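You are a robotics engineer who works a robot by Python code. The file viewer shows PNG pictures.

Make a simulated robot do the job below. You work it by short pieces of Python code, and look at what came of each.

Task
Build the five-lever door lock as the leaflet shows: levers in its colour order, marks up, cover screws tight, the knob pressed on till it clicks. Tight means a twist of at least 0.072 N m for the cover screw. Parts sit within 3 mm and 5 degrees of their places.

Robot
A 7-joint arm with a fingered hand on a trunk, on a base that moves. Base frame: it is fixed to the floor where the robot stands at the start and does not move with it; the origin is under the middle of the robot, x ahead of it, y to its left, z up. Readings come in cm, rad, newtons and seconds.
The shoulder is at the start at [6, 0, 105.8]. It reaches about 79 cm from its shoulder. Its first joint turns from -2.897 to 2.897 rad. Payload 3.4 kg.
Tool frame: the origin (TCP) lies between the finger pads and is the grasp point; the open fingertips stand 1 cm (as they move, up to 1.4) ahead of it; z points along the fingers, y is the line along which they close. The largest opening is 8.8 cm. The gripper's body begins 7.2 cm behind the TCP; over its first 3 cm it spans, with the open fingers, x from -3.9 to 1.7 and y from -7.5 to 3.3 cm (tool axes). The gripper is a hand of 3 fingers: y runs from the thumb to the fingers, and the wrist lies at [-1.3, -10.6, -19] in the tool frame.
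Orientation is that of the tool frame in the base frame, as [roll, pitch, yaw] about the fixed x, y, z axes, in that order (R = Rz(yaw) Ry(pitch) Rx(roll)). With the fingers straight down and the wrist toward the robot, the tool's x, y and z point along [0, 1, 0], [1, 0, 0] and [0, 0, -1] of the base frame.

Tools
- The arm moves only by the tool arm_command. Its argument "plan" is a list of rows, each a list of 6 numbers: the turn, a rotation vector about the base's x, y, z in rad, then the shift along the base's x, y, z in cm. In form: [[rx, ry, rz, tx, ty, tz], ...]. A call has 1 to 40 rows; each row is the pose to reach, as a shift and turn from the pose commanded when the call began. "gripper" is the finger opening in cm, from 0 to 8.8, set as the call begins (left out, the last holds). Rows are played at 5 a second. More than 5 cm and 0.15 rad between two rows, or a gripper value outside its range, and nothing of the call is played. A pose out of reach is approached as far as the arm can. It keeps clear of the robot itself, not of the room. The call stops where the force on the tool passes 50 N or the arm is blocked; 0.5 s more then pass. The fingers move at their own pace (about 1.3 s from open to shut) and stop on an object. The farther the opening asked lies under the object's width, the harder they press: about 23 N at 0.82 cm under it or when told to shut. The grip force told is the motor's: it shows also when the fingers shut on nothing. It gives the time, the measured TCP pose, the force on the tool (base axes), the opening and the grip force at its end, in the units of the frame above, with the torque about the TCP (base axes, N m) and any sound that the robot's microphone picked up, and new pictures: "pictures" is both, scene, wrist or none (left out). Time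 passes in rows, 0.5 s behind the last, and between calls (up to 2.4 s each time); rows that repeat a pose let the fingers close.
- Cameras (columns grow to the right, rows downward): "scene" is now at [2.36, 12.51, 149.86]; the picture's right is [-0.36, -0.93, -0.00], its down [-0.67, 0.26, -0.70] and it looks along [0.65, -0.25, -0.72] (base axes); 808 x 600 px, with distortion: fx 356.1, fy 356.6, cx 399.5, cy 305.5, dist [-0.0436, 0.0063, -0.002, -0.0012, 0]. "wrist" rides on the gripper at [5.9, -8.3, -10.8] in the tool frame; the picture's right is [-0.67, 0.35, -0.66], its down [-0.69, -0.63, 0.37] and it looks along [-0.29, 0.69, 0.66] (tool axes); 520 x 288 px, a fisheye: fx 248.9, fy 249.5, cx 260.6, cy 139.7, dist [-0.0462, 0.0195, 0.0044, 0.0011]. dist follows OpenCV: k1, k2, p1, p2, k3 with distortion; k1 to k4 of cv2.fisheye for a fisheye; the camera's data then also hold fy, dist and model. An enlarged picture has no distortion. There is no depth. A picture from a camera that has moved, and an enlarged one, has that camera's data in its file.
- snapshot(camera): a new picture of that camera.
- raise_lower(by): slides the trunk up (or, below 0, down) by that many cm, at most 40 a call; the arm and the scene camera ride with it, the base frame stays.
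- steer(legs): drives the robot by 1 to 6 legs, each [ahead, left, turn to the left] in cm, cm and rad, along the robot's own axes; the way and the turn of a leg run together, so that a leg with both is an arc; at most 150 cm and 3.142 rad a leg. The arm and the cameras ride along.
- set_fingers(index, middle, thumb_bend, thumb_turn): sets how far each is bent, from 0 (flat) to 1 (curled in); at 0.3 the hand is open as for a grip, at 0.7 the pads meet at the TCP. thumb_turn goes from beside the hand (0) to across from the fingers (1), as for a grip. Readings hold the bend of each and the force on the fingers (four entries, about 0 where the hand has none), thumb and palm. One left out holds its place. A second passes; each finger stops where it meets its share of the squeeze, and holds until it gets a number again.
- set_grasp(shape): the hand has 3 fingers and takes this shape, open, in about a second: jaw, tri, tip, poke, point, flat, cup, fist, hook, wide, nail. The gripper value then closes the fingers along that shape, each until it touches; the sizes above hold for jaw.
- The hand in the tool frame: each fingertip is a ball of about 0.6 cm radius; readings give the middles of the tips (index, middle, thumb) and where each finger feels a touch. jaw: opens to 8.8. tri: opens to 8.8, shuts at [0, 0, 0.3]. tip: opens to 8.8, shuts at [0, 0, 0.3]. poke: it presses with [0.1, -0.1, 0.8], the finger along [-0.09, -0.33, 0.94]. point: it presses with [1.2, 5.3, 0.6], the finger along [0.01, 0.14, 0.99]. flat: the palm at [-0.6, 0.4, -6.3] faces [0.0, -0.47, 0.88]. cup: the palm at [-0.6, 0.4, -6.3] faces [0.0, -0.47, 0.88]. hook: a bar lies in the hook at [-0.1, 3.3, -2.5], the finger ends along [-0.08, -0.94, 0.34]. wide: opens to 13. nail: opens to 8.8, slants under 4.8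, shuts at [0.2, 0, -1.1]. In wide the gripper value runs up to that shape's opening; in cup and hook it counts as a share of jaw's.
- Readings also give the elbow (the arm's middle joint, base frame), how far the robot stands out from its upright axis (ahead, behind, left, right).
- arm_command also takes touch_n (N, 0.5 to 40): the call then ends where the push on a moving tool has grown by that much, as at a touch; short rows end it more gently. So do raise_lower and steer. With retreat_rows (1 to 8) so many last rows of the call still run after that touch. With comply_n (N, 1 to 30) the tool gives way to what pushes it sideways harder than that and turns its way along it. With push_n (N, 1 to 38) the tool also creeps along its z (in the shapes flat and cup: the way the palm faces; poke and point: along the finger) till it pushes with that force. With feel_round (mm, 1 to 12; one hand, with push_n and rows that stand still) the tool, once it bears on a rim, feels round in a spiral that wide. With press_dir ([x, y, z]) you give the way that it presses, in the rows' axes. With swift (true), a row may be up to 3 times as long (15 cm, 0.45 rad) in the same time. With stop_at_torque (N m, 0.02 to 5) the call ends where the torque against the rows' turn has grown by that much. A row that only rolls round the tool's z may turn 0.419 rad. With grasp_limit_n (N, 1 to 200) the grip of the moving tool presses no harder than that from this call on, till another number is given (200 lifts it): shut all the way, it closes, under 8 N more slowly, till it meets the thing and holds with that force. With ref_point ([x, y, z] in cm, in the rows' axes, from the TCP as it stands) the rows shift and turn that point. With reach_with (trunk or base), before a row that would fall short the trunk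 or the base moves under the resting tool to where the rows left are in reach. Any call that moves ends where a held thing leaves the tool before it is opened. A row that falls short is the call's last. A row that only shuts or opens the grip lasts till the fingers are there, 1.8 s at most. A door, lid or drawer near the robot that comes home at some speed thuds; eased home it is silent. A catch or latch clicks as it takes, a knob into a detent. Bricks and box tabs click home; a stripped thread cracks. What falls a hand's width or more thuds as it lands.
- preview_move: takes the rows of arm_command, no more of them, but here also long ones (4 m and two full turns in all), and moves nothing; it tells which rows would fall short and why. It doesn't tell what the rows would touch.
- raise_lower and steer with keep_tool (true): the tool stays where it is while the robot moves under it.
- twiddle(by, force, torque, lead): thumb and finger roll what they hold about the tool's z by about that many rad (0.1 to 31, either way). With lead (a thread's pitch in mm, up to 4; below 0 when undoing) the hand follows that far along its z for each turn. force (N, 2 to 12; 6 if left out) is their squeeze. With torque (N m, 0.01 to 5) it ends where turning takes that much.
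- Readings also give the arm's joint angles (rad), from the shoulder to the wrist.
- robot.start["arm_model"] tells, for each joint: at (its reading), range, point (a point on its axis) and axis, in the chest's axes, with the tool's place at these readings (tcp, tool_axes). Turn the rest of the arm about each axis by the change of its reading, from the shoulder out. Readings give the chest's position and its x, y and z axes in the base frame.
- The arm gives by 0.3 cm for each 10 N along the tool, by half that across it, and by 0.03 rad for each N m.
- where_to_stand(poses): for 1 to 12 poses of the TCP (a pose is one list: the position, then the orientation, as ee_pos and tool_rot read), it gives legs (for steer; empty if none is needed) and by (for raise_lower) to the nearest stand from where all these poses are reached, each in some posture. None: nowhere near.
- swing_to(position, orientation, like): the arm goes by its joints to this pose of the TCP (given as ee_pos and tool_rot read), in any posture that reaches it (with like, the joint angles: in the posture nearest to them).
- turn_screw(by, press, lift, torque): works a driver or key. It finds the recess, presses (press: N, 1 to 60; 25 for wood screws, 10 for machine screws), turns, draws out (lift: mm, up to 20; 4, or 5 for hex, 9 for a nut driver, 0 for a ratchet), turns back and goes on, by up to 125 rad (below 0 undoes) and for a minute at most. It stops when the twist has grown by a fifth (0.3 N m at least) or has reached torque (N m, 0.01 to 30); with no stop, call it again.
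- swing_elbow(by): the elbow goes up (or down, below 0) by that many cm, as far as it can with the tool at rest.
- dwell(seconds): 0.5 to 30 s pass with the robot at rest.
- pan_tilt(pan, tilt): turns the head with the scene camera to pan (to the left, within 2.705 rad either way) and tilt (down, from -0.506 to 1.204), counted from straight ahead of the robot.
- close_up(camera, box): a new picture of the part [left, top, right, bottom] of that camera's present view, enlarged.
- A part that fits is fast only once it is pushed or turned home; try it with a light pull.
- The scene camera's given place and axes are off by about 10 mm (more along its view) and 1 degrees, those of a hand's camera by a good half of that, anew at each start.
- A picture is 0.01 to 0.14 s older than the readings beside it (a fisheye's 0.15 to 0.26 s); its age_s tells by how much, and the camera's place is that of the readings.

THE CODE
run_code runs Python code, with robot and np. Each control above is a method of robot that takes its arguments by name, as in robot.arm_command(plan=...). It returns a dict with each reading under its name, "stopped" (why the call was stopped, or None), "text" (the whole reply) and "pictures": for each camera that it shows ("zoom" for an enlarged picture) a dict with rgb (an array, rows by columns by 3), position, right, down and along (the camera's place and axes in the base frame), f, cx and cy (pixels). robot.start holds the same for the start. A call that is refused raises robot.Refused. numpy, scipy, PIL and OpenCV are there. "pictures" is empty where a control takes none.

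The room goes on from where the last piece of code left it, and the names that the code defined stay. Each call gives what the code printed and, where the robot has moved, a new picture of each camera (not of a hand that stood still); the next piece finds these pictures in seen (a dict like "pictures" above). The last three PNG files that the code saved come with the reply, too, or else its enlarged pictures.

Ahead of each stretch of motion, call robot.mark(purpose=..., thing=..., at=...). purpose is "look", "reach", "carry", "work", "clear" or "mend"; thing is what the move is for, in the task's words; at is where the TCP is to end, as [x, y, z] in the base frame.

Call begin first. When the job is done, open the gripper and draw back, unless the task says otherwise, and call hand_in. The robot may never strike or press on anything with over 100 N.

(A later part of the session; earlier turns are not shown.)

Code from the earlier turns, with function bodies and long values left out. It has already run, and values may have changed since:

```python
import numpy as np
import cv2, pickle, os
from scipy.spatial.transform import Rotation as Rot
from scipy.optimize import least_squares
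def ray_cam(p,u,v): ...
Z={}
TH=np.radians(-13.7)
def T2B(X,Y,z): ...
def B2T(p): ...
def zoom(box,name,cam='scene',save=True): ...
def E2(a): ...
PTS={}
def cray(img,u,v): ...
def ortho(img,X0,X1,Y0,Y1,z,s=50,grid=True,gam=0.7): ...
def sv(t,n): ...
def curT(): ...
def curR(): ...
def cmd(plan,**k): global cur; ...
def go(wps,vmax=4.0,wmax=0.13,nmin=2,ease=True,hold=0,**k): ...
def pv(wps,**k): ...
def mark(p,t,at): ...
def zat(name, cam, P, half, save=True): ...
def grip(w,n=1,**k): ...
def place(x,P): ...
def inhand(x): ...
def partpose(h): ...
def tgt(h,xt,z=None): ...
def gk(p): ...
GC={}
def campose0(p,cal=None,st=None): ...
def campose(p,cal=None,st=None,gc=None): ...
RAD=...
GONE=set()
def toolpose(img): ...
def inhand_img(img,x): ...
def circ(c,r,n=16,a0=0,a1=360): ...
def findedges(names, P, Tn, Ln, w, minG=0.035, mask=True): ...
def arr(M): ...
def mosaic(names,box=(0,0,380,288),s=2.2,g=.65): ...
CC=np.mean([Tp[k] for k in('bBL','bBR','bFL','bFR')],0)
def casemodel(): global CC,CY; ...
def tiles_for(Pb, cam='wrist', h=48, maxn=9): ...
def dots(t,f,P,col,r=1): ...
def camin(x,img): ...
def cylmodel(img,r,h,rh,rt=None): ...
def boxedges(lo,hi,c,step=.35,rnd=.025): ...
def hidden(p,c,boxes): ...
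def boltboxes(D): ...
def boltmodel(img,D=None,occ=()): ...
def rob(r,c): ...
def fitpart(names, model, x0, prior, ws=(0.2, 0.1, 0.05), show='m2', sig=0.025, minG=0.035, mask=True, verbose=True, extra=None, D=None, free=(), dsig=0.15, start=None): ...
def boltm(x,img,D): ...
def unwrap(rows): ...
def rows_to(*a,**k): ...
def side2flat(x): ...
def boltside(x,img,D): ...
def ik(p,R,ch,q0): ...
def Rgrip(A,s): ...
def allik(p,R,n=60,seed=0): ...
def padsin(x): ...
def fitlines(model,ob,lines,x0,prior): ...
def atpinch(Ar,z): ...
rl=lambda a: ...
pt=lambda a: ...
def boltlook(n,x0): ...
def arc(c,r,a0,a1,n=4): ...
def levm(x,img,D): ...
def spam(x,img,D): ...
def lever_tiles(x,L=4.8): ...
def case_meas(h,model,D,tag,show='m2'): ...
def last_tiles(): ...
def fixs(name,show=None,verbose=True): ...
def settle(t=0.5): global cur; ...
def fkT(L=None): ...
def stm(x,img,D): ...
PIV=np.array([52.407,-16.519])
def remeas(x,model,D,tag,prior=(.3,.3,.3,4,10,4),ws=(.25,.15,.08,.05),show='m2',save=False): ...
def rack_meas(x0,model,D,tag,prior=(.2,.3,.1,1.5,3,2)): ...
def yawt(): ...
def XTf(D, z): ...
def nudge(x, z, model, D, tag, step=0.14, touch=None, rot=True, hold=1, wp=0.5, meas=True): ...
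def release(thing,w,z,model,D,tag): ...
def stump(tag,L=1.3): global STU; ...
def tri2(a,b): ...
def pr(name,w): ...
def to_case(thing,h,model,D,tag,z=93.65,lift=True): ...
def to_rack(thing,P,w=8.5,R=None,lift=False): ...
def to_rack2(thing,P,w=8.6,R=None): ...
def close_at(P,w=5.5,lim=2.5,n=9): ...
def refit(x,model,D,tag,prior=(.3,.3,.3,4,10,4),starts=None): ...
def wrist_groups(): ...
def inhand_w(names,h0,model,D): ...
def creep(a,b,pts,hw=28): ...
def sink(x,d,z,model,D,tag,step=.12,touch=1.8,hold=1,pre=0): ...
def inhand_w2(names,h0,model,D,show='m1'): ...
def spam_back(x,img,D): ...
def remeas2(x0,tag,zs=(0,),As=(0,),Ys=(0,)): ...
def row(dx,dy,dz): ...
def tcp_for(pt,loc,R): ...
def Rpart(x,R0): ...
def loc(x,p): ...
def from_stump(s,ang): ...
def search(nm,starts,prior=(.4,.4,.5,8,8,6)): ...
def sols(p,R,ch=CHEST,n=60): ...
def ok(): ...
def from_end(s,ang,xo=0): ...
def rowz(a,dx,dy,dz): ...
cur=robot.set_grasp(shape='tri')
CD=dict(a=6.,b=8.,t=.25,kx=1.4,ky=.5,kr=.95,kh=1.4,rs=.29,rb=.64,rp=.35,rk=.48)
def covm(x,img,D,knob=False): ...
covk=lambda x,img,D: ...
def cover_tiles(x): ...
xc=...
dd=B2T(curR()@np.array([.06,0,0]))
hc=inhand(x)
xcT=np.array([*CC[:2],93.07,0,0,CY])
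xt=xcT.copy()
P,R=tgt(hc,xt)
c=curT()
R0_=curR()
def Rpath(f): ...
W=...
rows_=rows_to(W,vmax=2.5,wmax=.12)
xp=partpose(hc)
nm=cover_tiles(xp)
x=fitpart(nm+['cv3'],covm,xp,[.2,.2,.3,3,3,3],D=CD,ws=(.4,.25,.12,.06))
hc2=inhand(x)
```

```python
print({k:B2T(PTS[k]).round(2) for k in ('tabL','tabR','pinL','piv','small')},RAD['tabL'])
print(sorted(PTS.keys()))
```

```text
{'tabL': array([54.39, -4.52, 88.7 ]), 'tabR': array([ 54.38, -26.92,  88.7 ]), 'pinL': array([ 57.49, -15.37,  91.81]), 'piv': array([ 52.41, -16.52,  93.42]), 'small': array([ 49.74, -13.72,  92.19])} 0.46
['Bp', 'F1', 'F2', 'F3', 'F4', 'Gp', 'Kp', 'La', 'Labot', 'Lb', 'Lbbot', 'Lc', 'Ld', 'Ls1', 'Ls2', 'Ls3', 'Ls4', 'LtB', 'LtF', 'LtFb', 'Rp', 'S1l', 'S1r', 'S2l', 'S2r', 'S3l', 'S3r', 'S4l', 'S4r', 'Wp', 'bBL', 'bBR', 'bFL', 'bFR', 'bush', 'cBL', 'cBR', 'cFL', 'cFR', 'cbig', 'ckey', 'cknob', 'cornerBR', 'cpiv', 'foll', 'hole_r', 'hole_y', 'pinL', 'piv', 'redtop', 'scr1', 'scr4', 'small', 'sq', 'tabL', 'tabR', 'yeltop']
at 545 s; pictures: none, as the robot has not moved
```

```python
def hidden(P,o,x,m=.15):
    A=E2(TH)@Rot.from_euler('xyz',x[3:],degrees=True).as_matrix();c=T2B(*x[:3]);p=(P-c)@A;q=(o-c)@A;out=np.zeros(len(P),bool)
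    for z in(0,-.25):
        t=(z-p[:,2])/(q[2]-p[:,2]);h=p+t[:,None]*(q-p);out|=(t>0)&(np.abs(h[:,0])<6+m)&(np.abs(h[:,1])<8+m)
    return out
def jointfit(nm,sc,x0,ws=(.3,.15,.08,.05),show='m2'):
    M=sum(casemodel().values(),[])+[(T2B(*p),T2B(*t),l) for p,t,l in circ(B2T(PTS['tabL']),.46,14)];PC,TC,LC=arr(M)
    v=Z[nm[0]];o0,R0=campose0(v);g=GC.get(gk(v),np.zeros(6));GC[gk(v)]=g;x=np.array(x0,float)
    def world(x,Pm,Tm):
        A=Rot.from_euler('xyz',x[3:],degrees=True).as_matrix();return T2B(*(Pm@A.T+x[:3]).T).T,T2B(*(Tm@A.T).T).T
    for w in ws:
        Pm,Tm,Ln=arr(covm(x,nm[0],CD));P,Tn=world(x,Pm,Tm);E1=findedges(nm,P,Tn,Ln,w);I1=np.array([e[0] for e in E1]);D1=np.array([ray_cam(Z[e[1]],e[2],e[3]) for e in E1])
        Ps,Ts,Ls=arr(covm(x,sc,CD));P,Tn=world(x,Ps,Ts);E2_=findedges([sc],P,Tn,Ls,w);I2=np.array([e[0] for e in E2_]);rs_=[cray(e[1],e[2],e[3]) for e in E2_];O2=np.array([r[0] for r in rs_]);D2=np.array([r[1] for r in rs_])
        vis=np.where(~hidden(PC,campose(v)[0],x))[0];E3=findedges(nm,PC[vis],TC[vis],LC[vis],min(w,.2));I3=vis[np.array([e[0] for e in E3],int)];D3=np.array([ray_cam(Z[e[1]],e[2],e[3]) for e in E3]).reshape(-1,3)
        def dist(P,Tn,o,D): n=np.cross(D,Tn);n/=np.linalg.norm(n,axis=1)[:,None];return ((P-o)*n).sum(1)
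        def parts(y):
            o=o0+y[9:];R=Rot.from_rotvec(y[6:9]).as_matrix()@R0
            return dist(*world(y[:6],Pm[I1],Tm[I1]),o,D1@R.T),dist(*world(y[:6],Ps[I2],Ts[I2]),O2,D2),dist(PC[I3],TC[I3],o,D3@R.T)
        def res(y): return np.r_[rob(np.concatenate(parts(y))/.025,1.2 if w<.15 else 2.5),y[6:9]/.002,y[9:]/.12,(y[:6]-x0)/np.array([.5,.5,.5,3,3,3])]
        r=least_squares(res,np.r_[x,g]);x=r.x[:6];g=r.x[6:];GC[gk(v)]=g
    es=parts(r.x);sd=np.sqrt(np.diag(np.linalg.inv(r.jac.T@r.jac)))
    e_,R_=toolpose(nm[0])
    print('cover',x,'sd',sd[:6].round(2),[(len(e),int((abs(e)<.04).sum()),round(float(e[abs(e)<.04].std()),3)) for e in es],'g',(g[:3]*57.3).round(2),g[3:].round(2),'T',B2T(e_),'read',curT(),'fk',fkT())
    h=inhand_img(nm[0],x);print('inhand',h[0],Rot.from_matrix(h[1]).as_euler('xyz',degrees=True))
    print('err big',(place(x,np.array([-.4,-4.8,-.25]))-place(xcT,np.array([-.4,-4.8,0]))*[1,1,0]).round(3),'err piv',(place(x,np.array([-2,-.8,-.25]))-[*PIV,0]).round(3))
    if show:
        t,f=mosaic(nm,(60,60,340,288),3);P,_=world(x,Pm,Tm);dots(t,f,P[I1[abs(es[0])<.04]],(0,255,0),1.2);dots(t,f,P[I1[abs(es[0])>=.04]],(255,0,0),1.2);dots(t,f,PC[I3[abs(es[2])<.04]],(0,255,255),1.2);dots(t,f,PC[I3[abs(es[2])>=.04]],(255,0,255),1.2);sv(t,show)
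    return x
def cover_meas(x0,tag,show='m2'):
    zoom([440,315,580,420],tag);fixs(tag)
    pts=[T2B(*place(x0,np.array([a,b,0.]))) for a in np.arange(-6,6.1,2) for b in np.arange(-8,8.1,2)]+[T2B(48.4,b,92.8) for b in np.arange(-23,-7,1.5)]+[PTS['tabL']]*4
    return jointfit(tiles_for(np.array(pts),maxn=9),tag,x0,show=show)
x=cover_meas(x,'cv3')
print(B2T(PTS['sq']),place(xcT,np.array([-.4,-4.8,0])),place(xcT,np.array([-2,-.8,0])))
```

```text
fixs n 122 inl 118 rms 0.009 g [ 0.    0.02 -0.02] [ 0.05 -0.01 -0.02]
cover [ 54.741 -15.974  95.794   0.771   0.151  -0.384] sd [0.01 0.01 0.01 0.05 0.07 0.04] [(111, 111, 0.007), (130, 129, 0.011), (50, 48, 0.013)] g [ 0.05 -0.02 -0.04] [-0.04  0.1  -0.04] T [ 56.012 -15.384  96.867] read [ 55.963 -15.332  96.83 ] fk [ 56.128 -15.337  96.9  ]
inhand [ 0.06  -1.366  1.117] [-177.373    0.989  116.849]
err big [ 0.312 -0.24  95.48 ] err piv [ 0.328 -0.238 95.538]
[ 53.992 -20.493  94.612] [ 53.996 -20.527  93.07 ] [ 52.399 -16.526  93.07 ]
at 545 s; pictures: cv3.png, m2.png
```

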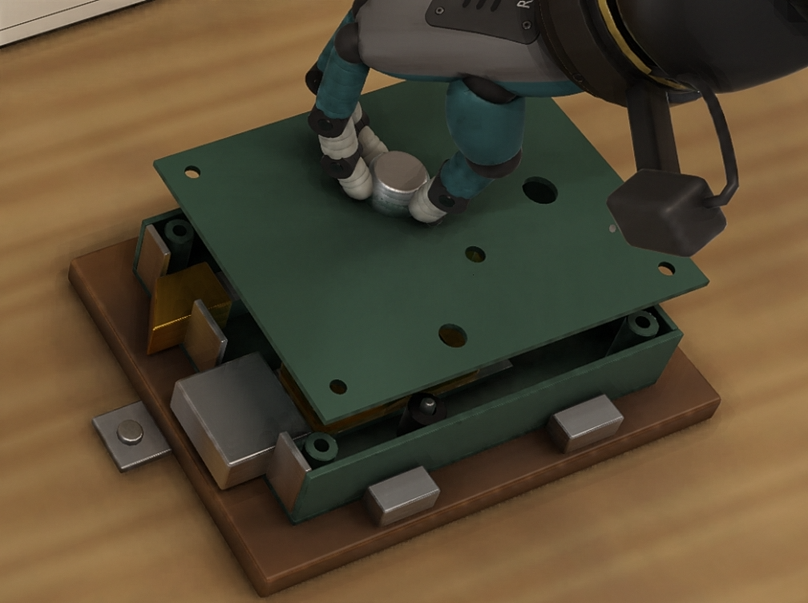

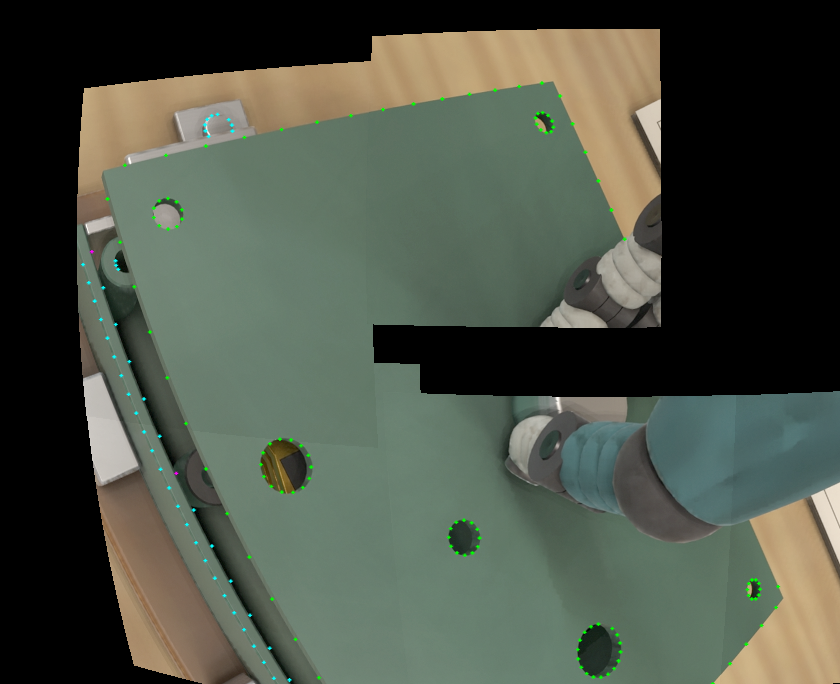

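```python
def move_part(x,xt,n=4,hold=2,lat=2,**k):
    # shift and turn the held part from pose x to pose xt; the sideways part in the first rows
    dR=E2(TH)@Rot.from_euler('xyz',xt[3:],degrees=True).as_matrix()@Rot.from_euler('xyz',x[3:],degrees=True).as_matrix().T@E2(-TH);rv=Rot.from_matrix(dR).as_rotvec();d=np.array(xt[:3])-x[:3]
    ref=T2B(*x[:3])-np.array(cur['ee_pos']);plan=[]
    for i in range(n):
        f=min(1,(i+1)/lat);plan.append([*map(float,rv*f),*map(float,T2B(d[0]*f,d[1]*f,d[2]*(i+1)/n))])
    return cmd(plan+[plan[-1]]*hold,ref_point=[float(v) for v in ref],**k)
xt=np.array([54.40,-15.715,95.1,0,0,-.04])
move_part(x,xt,n=4,touch_n=3);ok()
x=cover_meas(xt,'cv4',show=None)
```

```text
t 546.4 T [ 55.647 -15.09   96.15 ] yaw 26.95 tilt [-0.98 -2.94] F [-0.1 -0.2 -3.9] w 1.26 g 22.9 stop None
   q [-1.271, -0.618, -2.061, 1.99, 0.087, 0.677, -1.475] elbow [ 24.3  -6.5 131.1] chest z 111.03 tips [[0.81, 1.0, 0.32], [-0.73, 1.36, 0.3], [0.15, -1.32, 0.26]] ff [8.6, 13.0, 0.0, 0.0, 19.4, 0.0]
    mean force: [-0.25, -0.07, -4.06] | touch: [[0.51, 0.92, 0.26], [-0.75, 0.98, 0.29], [-0.02, -0.96, 0.23]] | joints allow a turn about the tool's z of: [0.873, -2.618]
fixs n 101 inl 82 rms 0.014 g [-0.    0.01  0.01] [0.02 0.05 0.02]
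cover [ 54.384 -15.649  95.109  -0.737  -0.304  -0.029] sd [0.01 0.01 0.01 0.05 0.07 0.04] [(112, 112, 0.008), (123, 120, 0.012), (34, 34, 0.009)] g [ 0.   -0.1  -0.05] [ 0.08  0.18 -0.01] T [ 55.634 -15.031  96.169] read [ 55.647 -15.09   96.15 ] fk [ 55.739 -15.011  96.176]
inhand [ 0.058 -1.354  1.109] [-177.822    1.209  117.029]
err big [-0.014  0.076 94.919] err piv [-0.022  0.068 94.859]
at 546 s; pictures: scene, wrist, cv4.png
```

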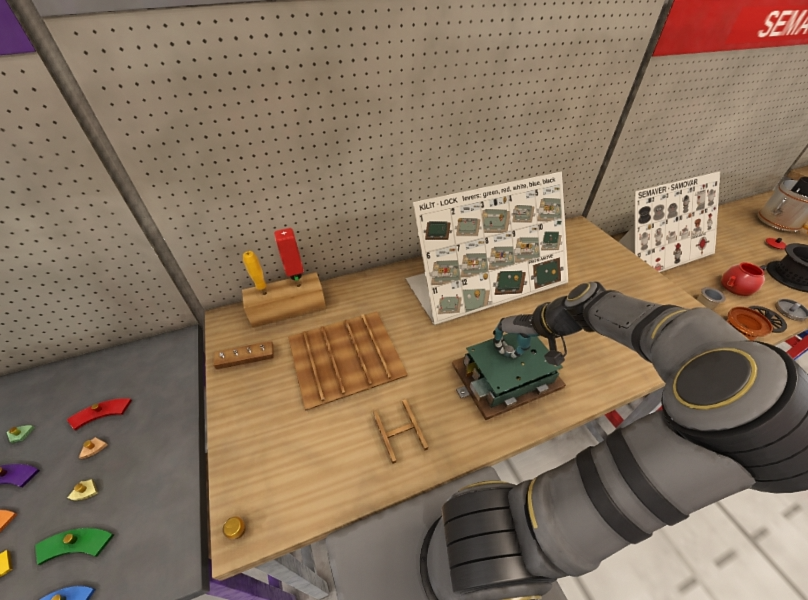

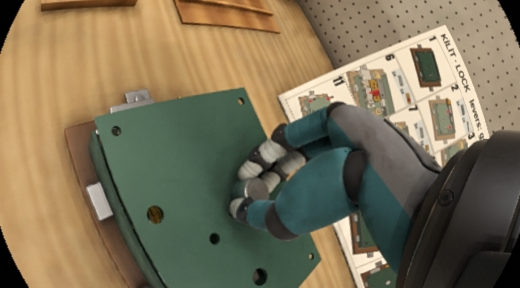

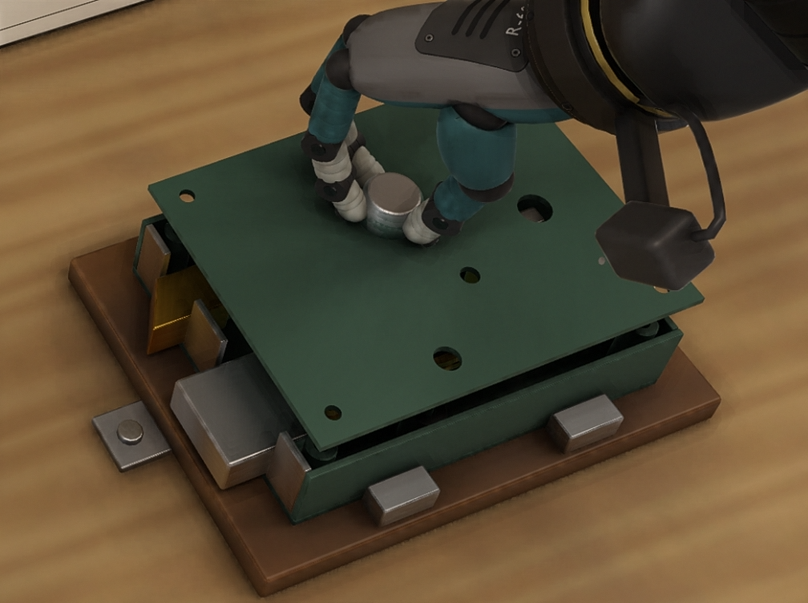

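```python
G0=np.r_[np.radians([.01,.025,-.015]),.05,-.01,-.01]
def fixs2(name,xcov):
    M=sum(casemodel().values(),[])+[(T2B(*p),T2B(*t),l) for p,t,l in circ(B2T(PTS['tabL']),.46,20)];P,Tn,Ln=arr(M);v=Z[name];o0,R0=campose0(v);g=G0.copy();GC[gk(v)]=g
    vis=~hidden(P,o0,xcov,.25);P,Tn,Ln=P[vis],Tn[vis],Ln[vis]
    for w in(.15,.1,.06):
        E_=findedges([name],P,Tn,Ln,w);I=np.array([e[0] for e in E_]);D=np.array([ray_cam(Z[e[1]],e[2],e[3]) for e in E_])
        def res(g):
            o=o0+g[3:];R=Rot.from_rotvec(g[:3]).as_matrix()@R0;n=np.cross(D@R.T,Tn[I]);n/=np.linalg.norm(n,axis=1)[:,None]
            return np.r_[((P[I]-o)*n).sum(1)/.03,(g[:3]-G0[:3])/.0004,(g[3:]-G0[3:])/.04]
        r=least_squares(res,g,loss='cauchy',f_scale=1.2);g=r.x;GC[gk(v)]=g
    e=r.fun[:len(I)]*.03;o_=np.abs(e)<.04;print('fixs2 n',len(I),'inl',o_.sum(),'rms %.3f'%e[o_].std(),'g',(g[:3]*57.3).round(2),g[3:].round(2))
def cover_meas(x0,tag,show='m2'):
    zoom([440,315,580,420],tag);fixs2(tag,x0)
    pts=[T2B(*place(x0,np.array([a,b,0.]))) for a in np.arange(-6,6.1,2) for b in np.arange(-8,8.1,2)]+[T2B(48.4,b,92.8) for b in np.arange(-23,-7,1.5)]+[PTS['tabL']]*4
    return jointfit(tiles_for(np.array(pts),maxn=9),tag,x0,show=show)
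x=cover_meas(x,'cv4',show=None)
zat('cv4w','wrist',(54,-20.5,94.8),20)
```

```text
fixs2 n 67 inl 66 rms 0.013 g [ 0.01  0.03 -0.  ] [ 0.06 -0.01 -0.01]
cover [ 54.388 -15.677  95.091  -0.682  -0.28   -0.025] sd [0.01 0.01 0.01 0.05 0.07 0.04] [(100, 100, 0.008), (123, 119, 0.011), (36, 36, 0.012)] g [ 0.02 -0.1  -0.07] [ 0.07  0.16 -0.03] T [ 55.637 -15.058  96.153] read [ 55.647 -15.09   96.15 ] fk [ 55.739 -15.011  96.176]
inhand [ 0.056 -1.353  1.111] [-177.781    1.189  117.007]
err big [-0.01   0.048 94.897] err piv [-0.019  0.04  94.841]
at 546 s; pictures: cv4.png, cv4w.png
```

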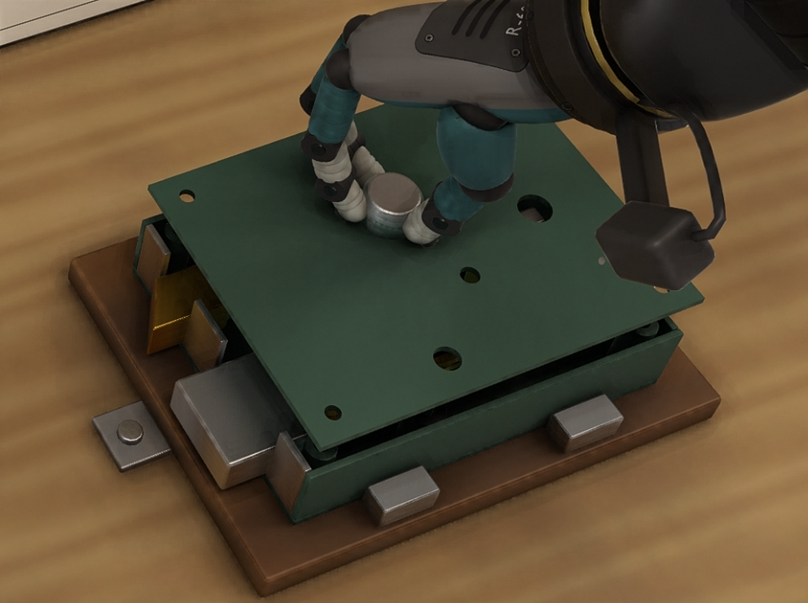

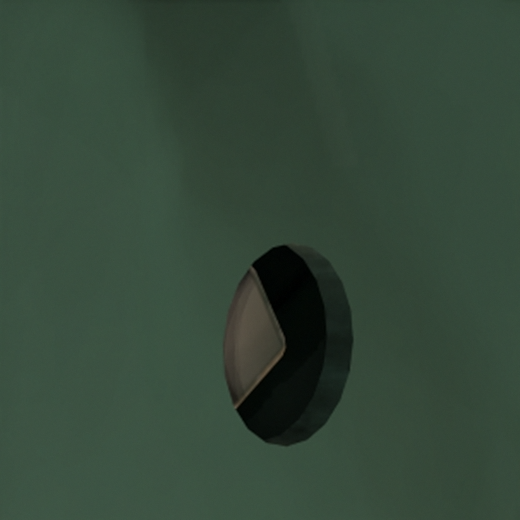

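```python
xt=np.array([54.40,-15.705,93.9,-.35,-.28,-.025])
move_part(x,xt,n=9,touch_n=2.5)
if cur['stopped']: settle()
x=cover_meas(xt if not cur['stopped'] else x+[0,0,-.4,0,0,0],'cv5',show=None)
```

```text
t 549.1 T [ 55.62  -15.189  94.84 ] yaw 27.00 tilt [-0.68 -2.4 ] F [-0.1  0.1 -4. ] w 1.26 g 22.8 stop None
   q [-1.288, -0.658, -2.086, 1.988, 0.068, 0.654, -1.482] elbow [ 24.2  -7.4 130.8] chest z 111.03 tips [[0.81, 1.0, 0.32], [-0.73, 1.36, 0.3], [0.15, -1.32, 0.26]] ff [8.5, 13.0, 0.1, 0.0, 19.2, 0.0]
    mean force: [0.17, -0.04, -4.07] | touch: [[0.5, 0.79, 0.28], [-0.72, 1.04, 0.27], [-0.04, -1.03, 0.19]] | joints allow a turn about the tool's z of: [1.047, -2.618]
fixs2 n 58 inl 56 rms 0.016 g [ 0.02  0.02 -0.07] [ 0.03  0.01 -0.01]
cover [ 54.328 -15.72   93.952  -0.049  -0.499  -0.101] sd [0.01 0.01 0.02 0.06 0.08 0.04] [(109, 109, 0.009), (110, 107, 0.01), (7, 7, 0.015)] g [ 0.16 -0.08 -0.11] [-0.    0.15  0.12] T [ 55.575 -15.114  95.019] read [ 55.62  -15.189  94.84 ] fk [ 55.747 -15.127  94.957]
inhand [ 0.058 -1.356  1.104] [-177.719    1.097  117.049]
err big [-0.074  0.008 93.703] err piv [-0.078  0.002 93.686]
at 549 s; pictures: scene, wrist, cv5.png
```

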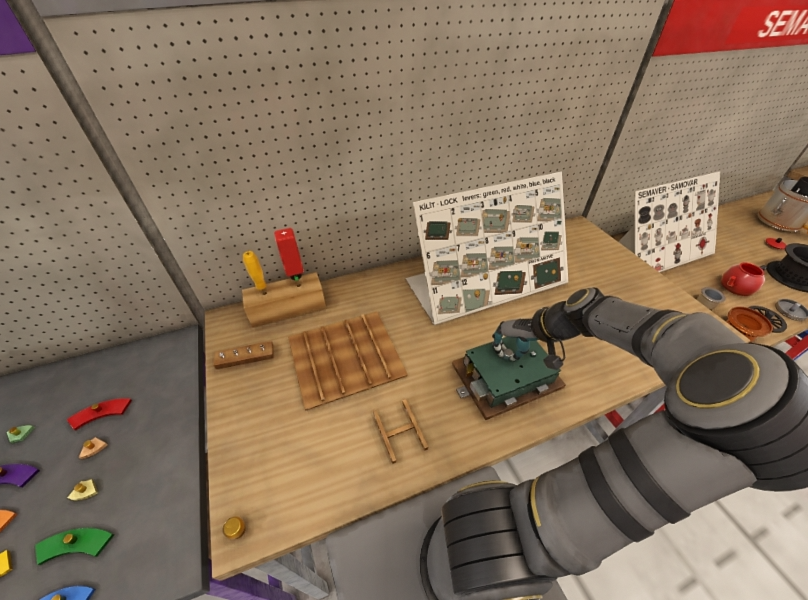

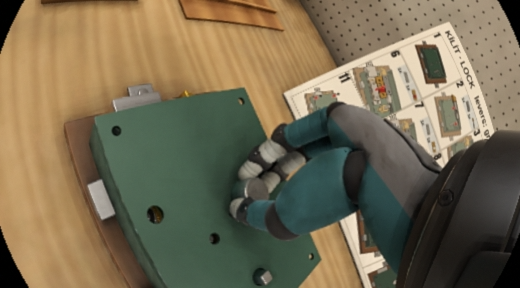

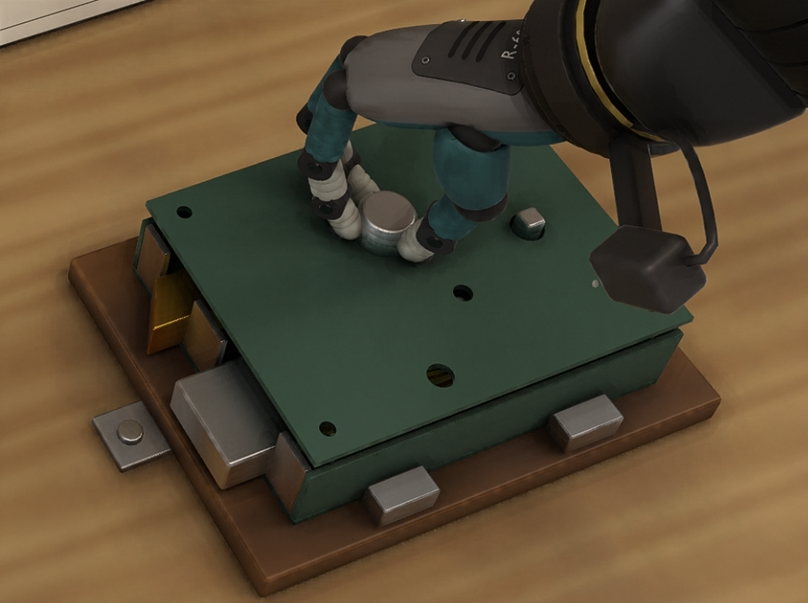

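```python
xt=x.copy();xt[0]+=.03;xt[1]+=.02;xt[2]=93.0
move_part(x,xt,n=8,touch_n=3)
if cur['stopped']: settle()
print(fkT())
x=cover_meas(xt+[0,0,.1,0,0,0],'cv6',show=None)
```

```text
t 551.4 T [ 55.64 -15.02  94.18] yaw 26.89 tilt [-0.45 -2.48] F [ 1.4  0.1 -1.4] w 1.13 g 22.9 stop stopped in row 9: the force on the tool changed by as much as was asked; the commanded pose now lies on the row's line, as far along as the tool got
   q [-1.295, -0.679, -2.098, 1.993, 0.058, 0.634, -1.485] elbow [ 23.9  -7.5 130.1] chest z 111.03 tips [[0.54, 0.92, 0.17], [-0.65, 1.33, 0.42], [0.01, -1.08, 0.21]] ff [8.8, 14.2, 0.1, 0.1, 19.5, 0.0]
    touch: [[0.36, 0.92, 0.52], [-0.26, 1.12, 0.91], [0.02, -0.97, 0.23]] | joints allow a turn about the tool's z of: [1.047, -2.618] | stopped in row 9: the force on the tool changed by as much as was asked; the commanded pose now lies on the row's line, as far along as the tool got
t 552.0 T [ 55.626 -15.003  94.18 ] yaw 26.95 tilt [-0.45 -2.48] F [ 0.4  1.1 -2.8] w 1.14 g 23.4 stop None
   q [-1.295, -0.679, -2.098, 1.993, 0.058, 0.634, -1.485] elbow [ 23.9  -7.5 130.1] chest z 111.03 tips [[0.54, 0.92, 0.17], [-0.63, 1.26, 0.27], [0.01, -1.08, 0.21]] ff [8.2, 13.1, 0.0, 0.0, 19.4, 0.1]
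    mean force: [0.7, -0.21, -1.7] | touch: [[0.35, 0.91, 0.59], [-0.37, 1.09, 0.89], [0.04, -1.02, 0.19]]
[ 55.738 -15.083  94.195]
fixs2 n 20 inl 19 rms 0.015 g [ 0.01  0.03 -0.02] [ 0.04 -0.02 -0.01]
cover [ 54.433 -15.779  93.156  -0.006   0.014  -0.445] sd [0.01 0.01 0.02 0.05 0.08 0.05] [(103, 99, 0.011), (108, 97, 0.014), (8, 6, 0.005)] g [ 0.02 -0.09 -0.01] [-0.1   0.05  0.02] T [ 55.684 -15.098  94.22 ] read [ 55.626 -15.003  94.18 ] fk [ 55.738 -15.083  94.195]
inhand [-0.004 -1.397  1.1  ] [-177.624    0.345  117.333]
err big [-0.    -0.048 92.907] err piv [ 0.02  -0.044 92.907]
at 552 s; pictures: scene, wrist, cv6.png
```

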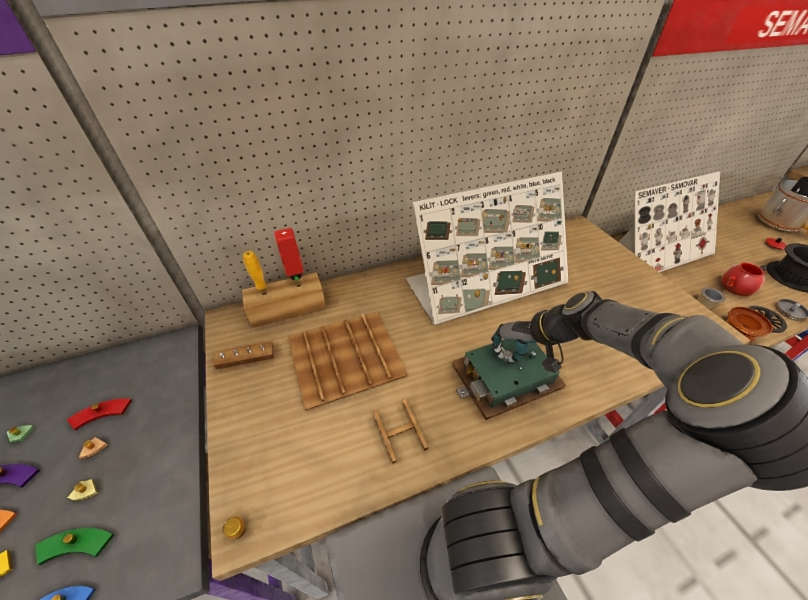

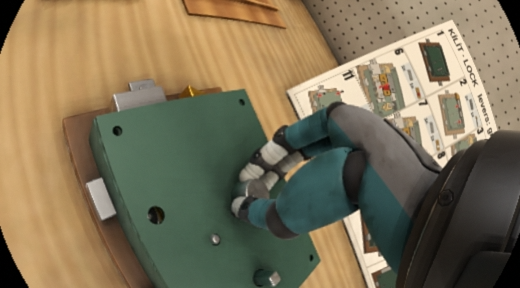

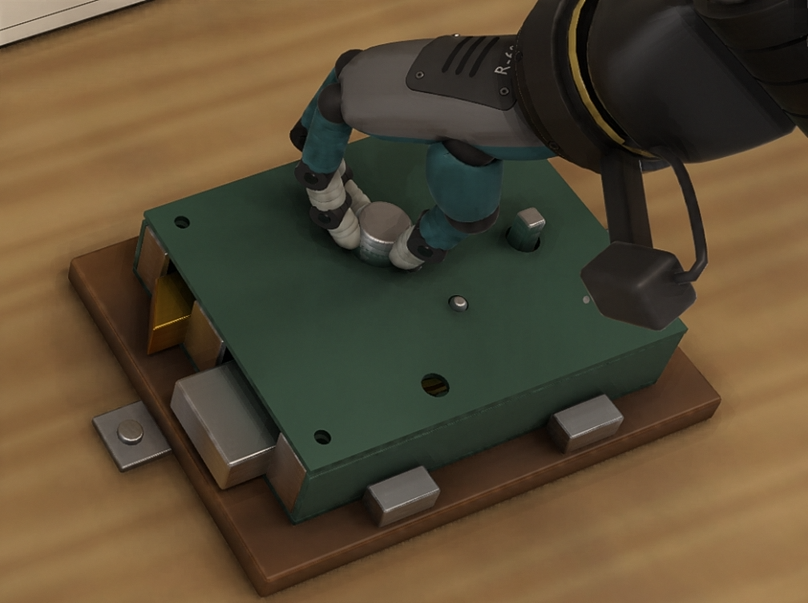

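```python
ims=[]
for k,(a,b) in dict(FL=(-5,6.9),BL=(5,6.9),BR=(5,-6.9)).items():
    p=place(x,np.array([a,b,0.]));ims.append(zat('h'+k,'wrist',p,9,save=False)['rgb'])
ims.append(zat('hp','wrist',[*PIV,93.2],12,save=False)['rgb'])
sv(np.hstack([cv2.resize((255*(i/255.)**.6).astype(np.uint8),(330,330)) for i in ims]),'o1')
ims=[]
for k,(a,b) in dict(FL=(-5,6.9),BL=(5,6.9)).items():
    p=place(x,np.array([a,b,0.]));ims.append(zat('s'+k,'scene',p,10,save=False)['rgb'])
sv(np.hstack([cv2.resize((255*(i/255.)**.6).astype(np.uint8),(600,450)) for i in ims]),'o2')
```

```text
at 552 s; pictures: o1.png, o2.png
```

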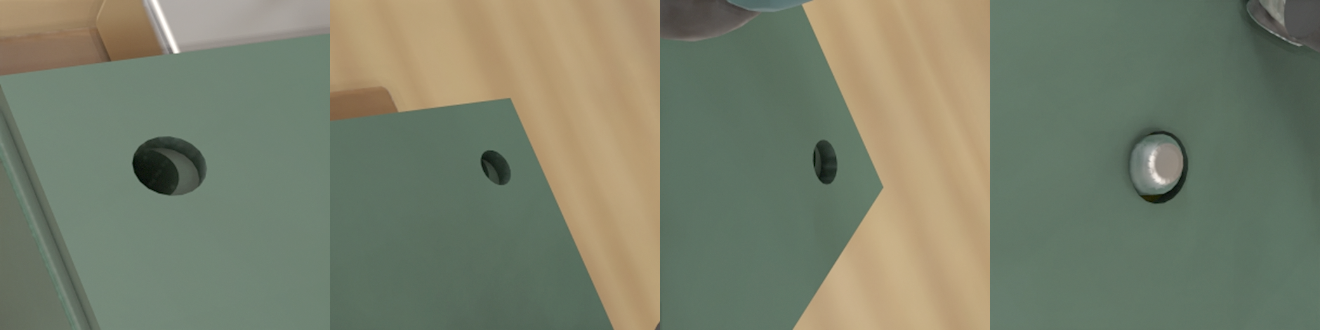

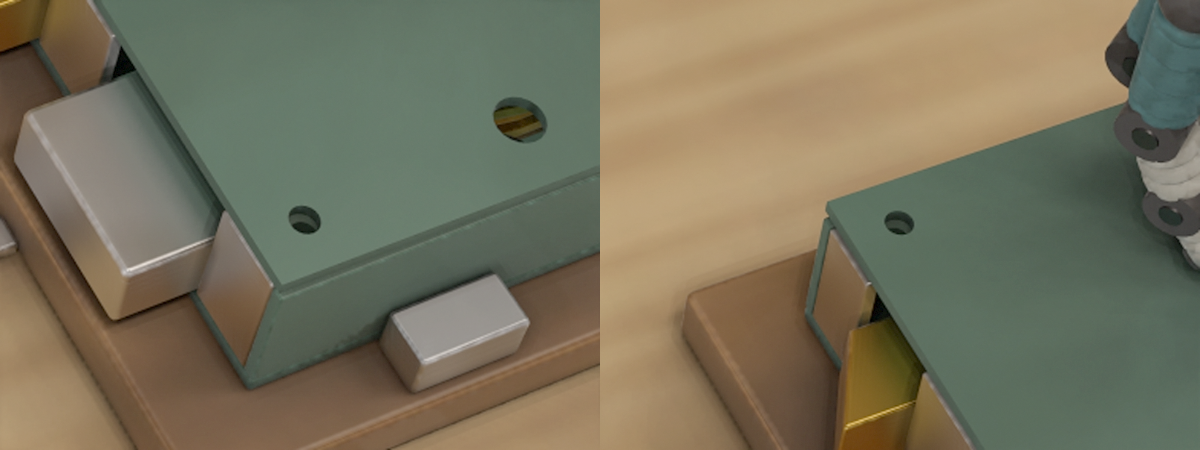

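```python
def hole_off(name,x,a,b,gap=.03,show=False):
    # offset of the boss's hole from the cover's hole, seen through the latter
    y=fitpart([name],lambda x_,img,D:circ((0,0,0),.29,24),np.r_[place(x,np.array([a,b,0.])),0,0,0],[.2,.2,.002,.01,.01,.01],ws=(.1,.05),show=None,verbose=False,mask=False,minG=.02)
    o=B2T(campose(Z[name])[0]);d=(y[:2]-o[:2]);az=np.degrees(np.arctan2(d[1],d[0]));zb=y[2]-.25-gap
    t=ortho(name,y[0]-.5,y[0]+.5,y[1]-.5,y[1]+.5,zb,s=300,grid=False,gam=.5)
    t=cv2.normalize(t,None,0,255,cv2.NORM_MINMAX)
    cv2.circle(t,(150,150),int(.255*300),(255,0,0),1);cv2.circle(t,(150,150),int(.29*300),(255,255,0),1)
    return t
sv(np.hstack([hole_off('hFL',x,-5,6.9),hole_off('sFL',x,-5,6.9),hole_off('hBL',x,5,6.9),hole_off('sBL',x,5,6.9),hole_off('hBR',x,5,-6.9)]),'o1')
```

```text
at 552 s; pictures: o1.png
```

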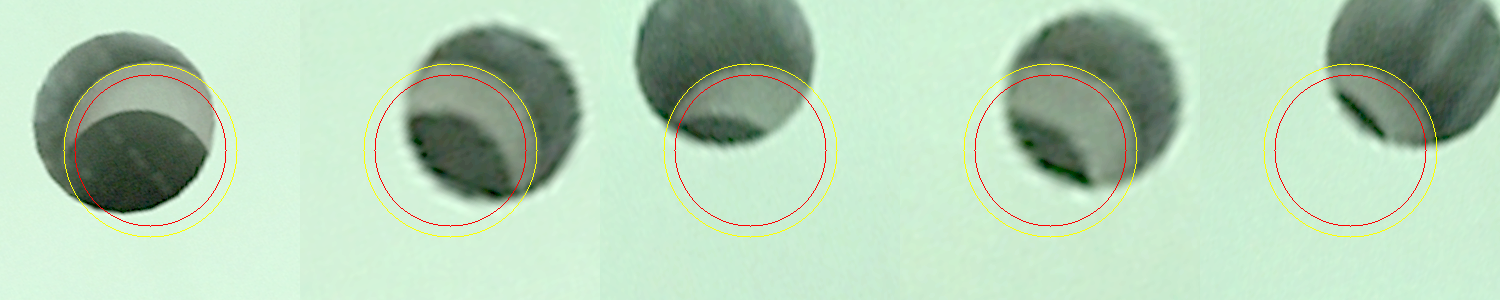

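```python
def holes(x,tag):
    out=[]
    for k,(a,b),cam,hf in (('FL',(-5,6.9),'wrist',9),('FLs',(-5,6.9),'scene',10),('BL',(5,6.9),'wrist',9),('BLs',(5,6.9),'scene',10),('BR',(5,-6.9),'wrist',9)):
        zat(tag+k,cam,place(x,np.array([a,b,0.])),hf,save=False);out.append(hole_off(tag+k,x,a,b))
    sv(np.hstack(out),'o1')
ref=T2B(*x[:3])-np.array(cur['ee_pos']);a=np.radians(.35)
f0=fkT()
cmd([rowz(0,0,0,.08),rowz(a,-.08,.087,.08),rowz(a,-.08,.087,.08),rowz(a,-.08,.087,.0),rowz(a,-.08,.087,-.06),rowz(a,-.08,.087,-.06),rowz(a,-.08,.087,-.06)],ref_point=[float(v) for v in ref])
print(fkT()-f0)
x=cover_meas(xcT+[0,0,.05,0,0,0],'cv7',show=None);holes(x,'h7')
```

```text
t 553.6 T [ 55.57  -15.068  94.19 ] yaw 27.06 tilt [-0.45 -2.35] F [-1.7  1.1  0.3] w 0.88 g 22.8 stop None
   q [-1.29, -0.677, -2.094, 1.997, 0.058, 0.635, -1.487] elbow [ 23.7  -7.6 130.4] chest z 111.03 tips [[0.72, 0.67, 0.16], [-0.92, 1.31, 0.41], [0.08, -0.84, 0.13]] ff [6.1, 11.2, 0.0, 0.2, 17.0, 0.0]
    mean force: [-0.9, 1.06, -0.35] | touch: [[0.33, 0.55, 0.83], [-0.59, 1.27, 0.9], [0.01, -0.95, 0.22]] | joints allow a turn about the tool's z of: [1.047, -2.618]
[-0.084  0.077  0.035]
fixs2 n 20 inl 19 rms 0.017 g [ 0.01  0.03 -0.02] [ 0.04 -0.01 -0.01]
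cover [ 54.468 -15.813  93.132  -0.016  -0.074  -1.191] sd [0.01 0.02 0.03 0.07 0.08 0.05] [(105, 102, 0.013), (99, 94, 0.015), (14, 13, 0.014)] g [ 0.01 -0.06 -0.22] [0.03 0.08 0.03] T [ 55.6   -14.987  94.256] read [ 55.57  -15.068  94.19 ] fk [ 55.653 -15.006  94.23 ]
inhand [-0.188 -1.355  1.164] [-177.697    0.407  118.029]
err big [-0.027 -0.077 92.883] err piv [ 0.045 -0.052 92.88 ]
at 554 s; pictures: scene, wrist, cv7.png, o1.png
```

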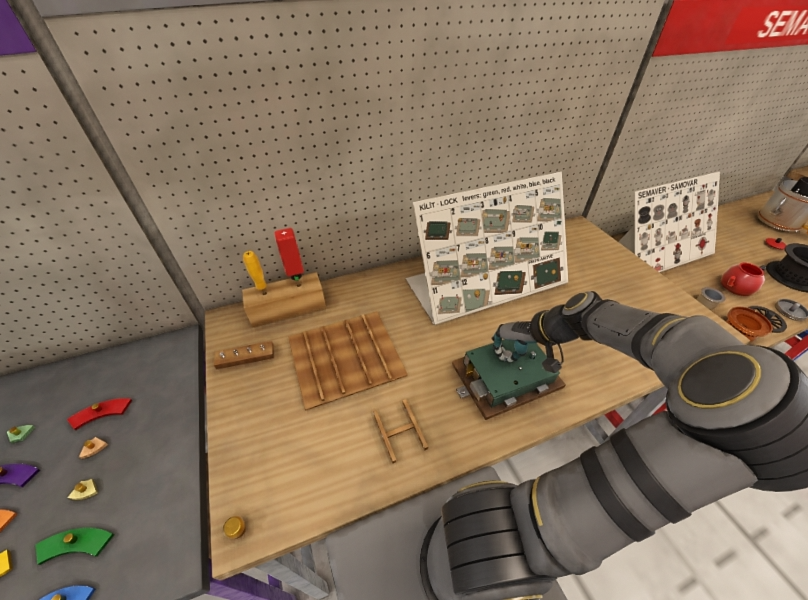

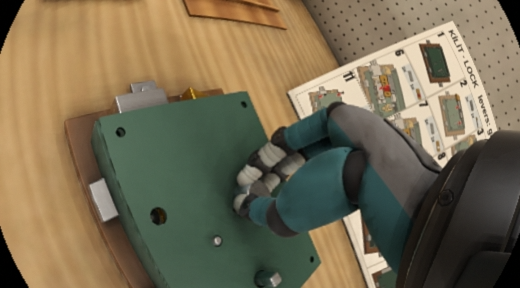

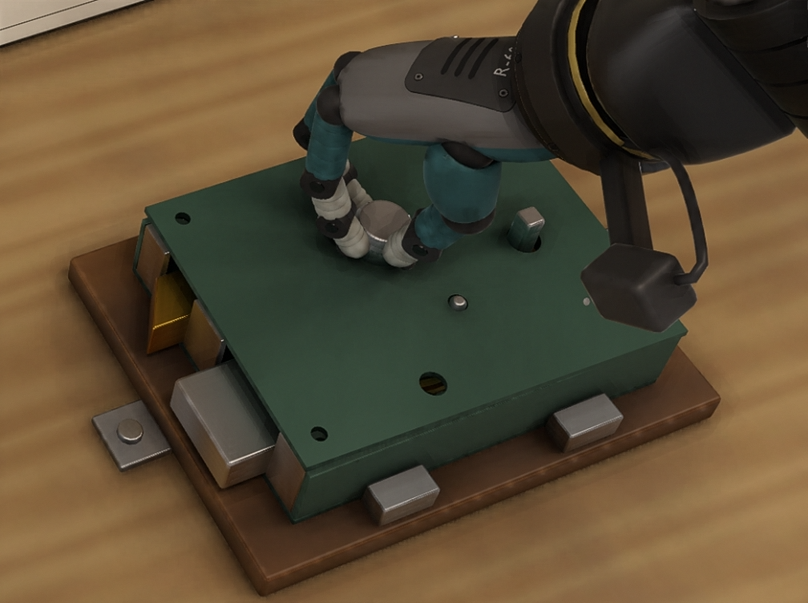

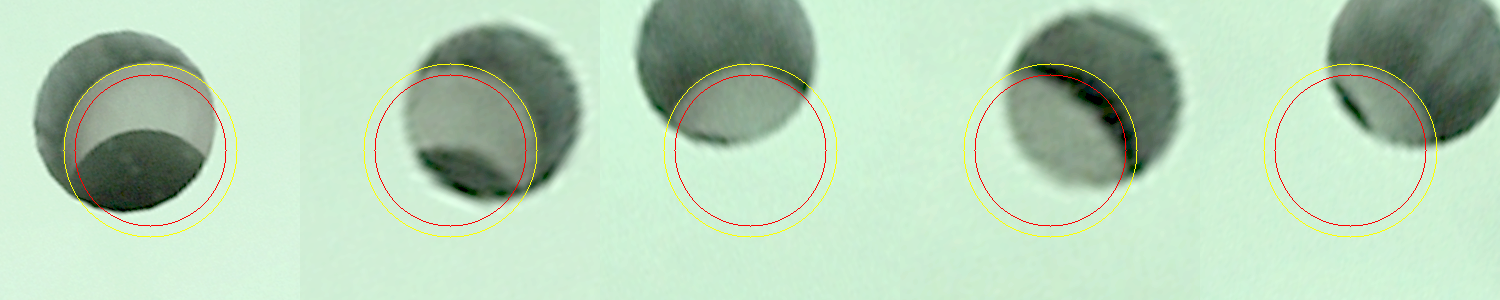

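```python
mark('clear','cover',curT()+[0,0,2.2])
cmd([row(0,0,z) for z in (0,0,.1,.5,1.3,2.2,2.2,2.2)],gripper=5.5)
x=cover_meas(x,'cv8',show=None);holes(x,'h8')
```

```text
t 556.9 T [ 55.607 -14.925  96.33 ] yaw 27.35 tilt [-0.64 -2.46] F [ 0.7 -0.6  0.3] w 5.6 g 0.1 stop None
   q [-1.257, -0.632, -2.046, 1.983, 0.073, 0.689, -1.471] elbow [ 23.8  -6.7 131.2] chest z 111.03 tips [[0.77, 3.34, 0.28], [-0.71, 3.31, 0.29], [0.04, -3.58, 0.23]] ff [0.0, 0.0, 0.0, 0.1, 0.0, 0.1]
    mean force: [0.1, 0.35, 0.27] | joints allow a turn about the tool's z of: [0.873, -2.618]
fixs2 n 20 inl 18 rms 0.017 g [ 0.    0.03 -0.02] [ 0.03 -0.03 -0.01]
cover [ 54.502 -15.837  93.089   0.671   0.557  -2.126] sd [0.01 0.01 0.02 0.09 0.1  0.06] [(56, 46, 0.022), (81, 65, 0.02), (25, 25, 0.008)] g [ 0.13 -0.04 -0.23] [ 0.06  0.04 -0.16] T [ 55.629 -15.114  96.192] read [ 55.607 -14.925  96.33 ] fk [ 55.701 -15.09   96.345]
inhand [-0.029 -1.244  3.142] [-176.934   -0.033  119.29 ]
err big [-0.074 -0.089 92.787] err piv [ 0.065 -0.041 92.849]
at 557 s; pictures: scene, wrist, cv8.png, o1.png
```

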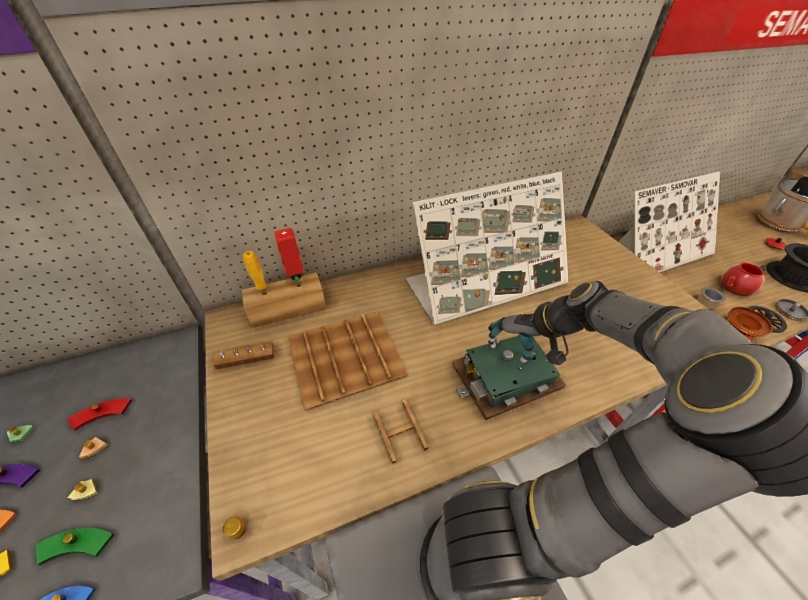

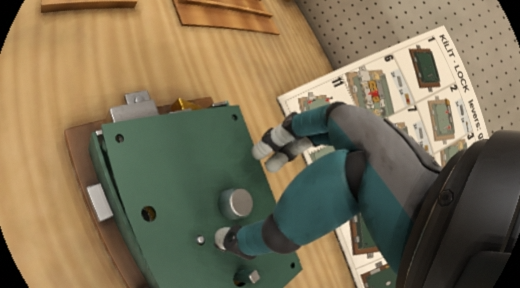

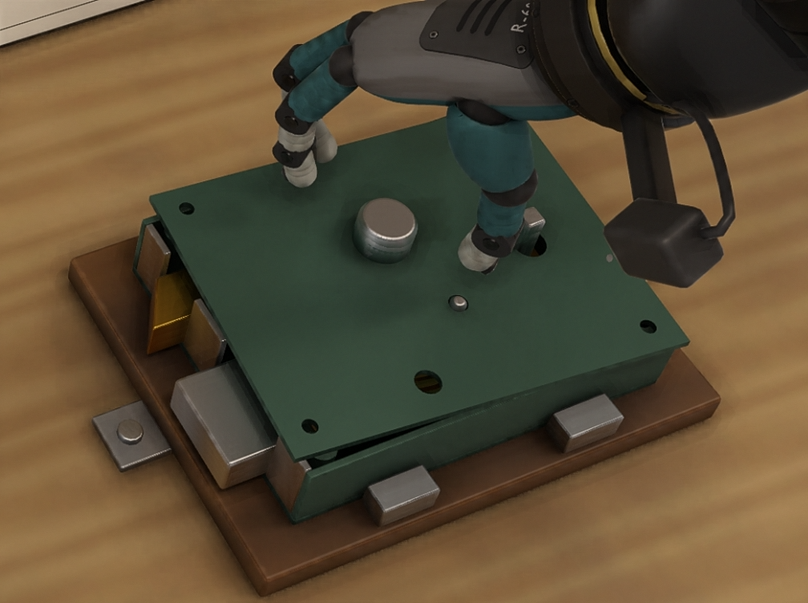

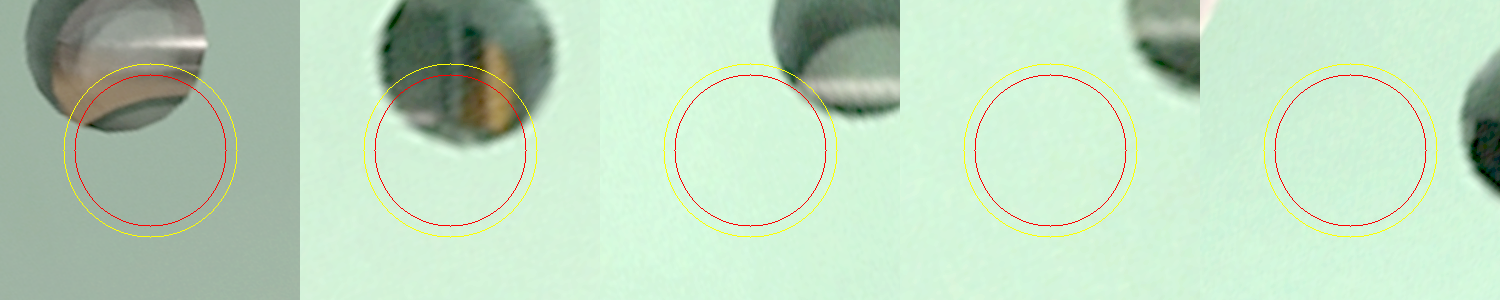

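```python
def about_piv(yaw,off=(0,0)):
    p=np.r_[PIV+off,93.1];return np.r_[p-E2(np.radians(yaw))@np.array([-2,-.8,0]),0,0,yaw]
for yw in (-3.8,-4.6):
    x=cover_meas(about_piv(yw,(.03,-.03)),'cv8',show='m2')
```

```text
fixs2 n 34 inl 30 rms 0.014 g [ 0.    0.03 -0.01] [ 0.06 -0.03 -0.01]
cover [ 54.507 -15.946  93.134  -0.025  -0.02   -4.292] sd [0.01 0.01 0.02 0.05 0.07 0.04] [(82, 80, 0.009), (128, 122, 0.014), (32, 29, 0.012)] g [-0.01 -0.06 -0.28] [ 0.07  0.13 -0.16] T [ 55.629 -15.062  96.205] read [ 55.607 -14.925  96.33 ] fk [ 55.701 -15.09   96.345]
inhand [-0.169 -1.313  3.118] [-177.49     0.395  121.418]
err big [-0.247 -0.175 92.886] err piv [ 0.046 -0.075 92.884]
fixs2 n 37 inl 32 rms 0.013 g [ 0.    0.03 -0.01] [ 0.06 -0.03 -0.01]
cover [ 54.505 -15.942  93.14   -0.018  -0.013  -4.294] sd [0.01 0.01 0.02 0.06 0.07 0.04] [(81, 79, 0.009), (128, 123, 0.014), (31, 29, 0.014)] g [ 0.   -0.06 -0.29] [ 0.07  0.13 -0.15] T [ 55.627 -15.059  96.211] read [ 55.607 -14.925  96.33 ] fk [ 55.701 -15.09   96.345]
inhand [-0.169 -1.313  3.118] [-177.494    0.388  121.415]
err big [-0.249 -0.172 92.891] err piv [ 0.044 -0.071 92.89 ]
at 557 s; pictures: cv8.png, m2.png
```

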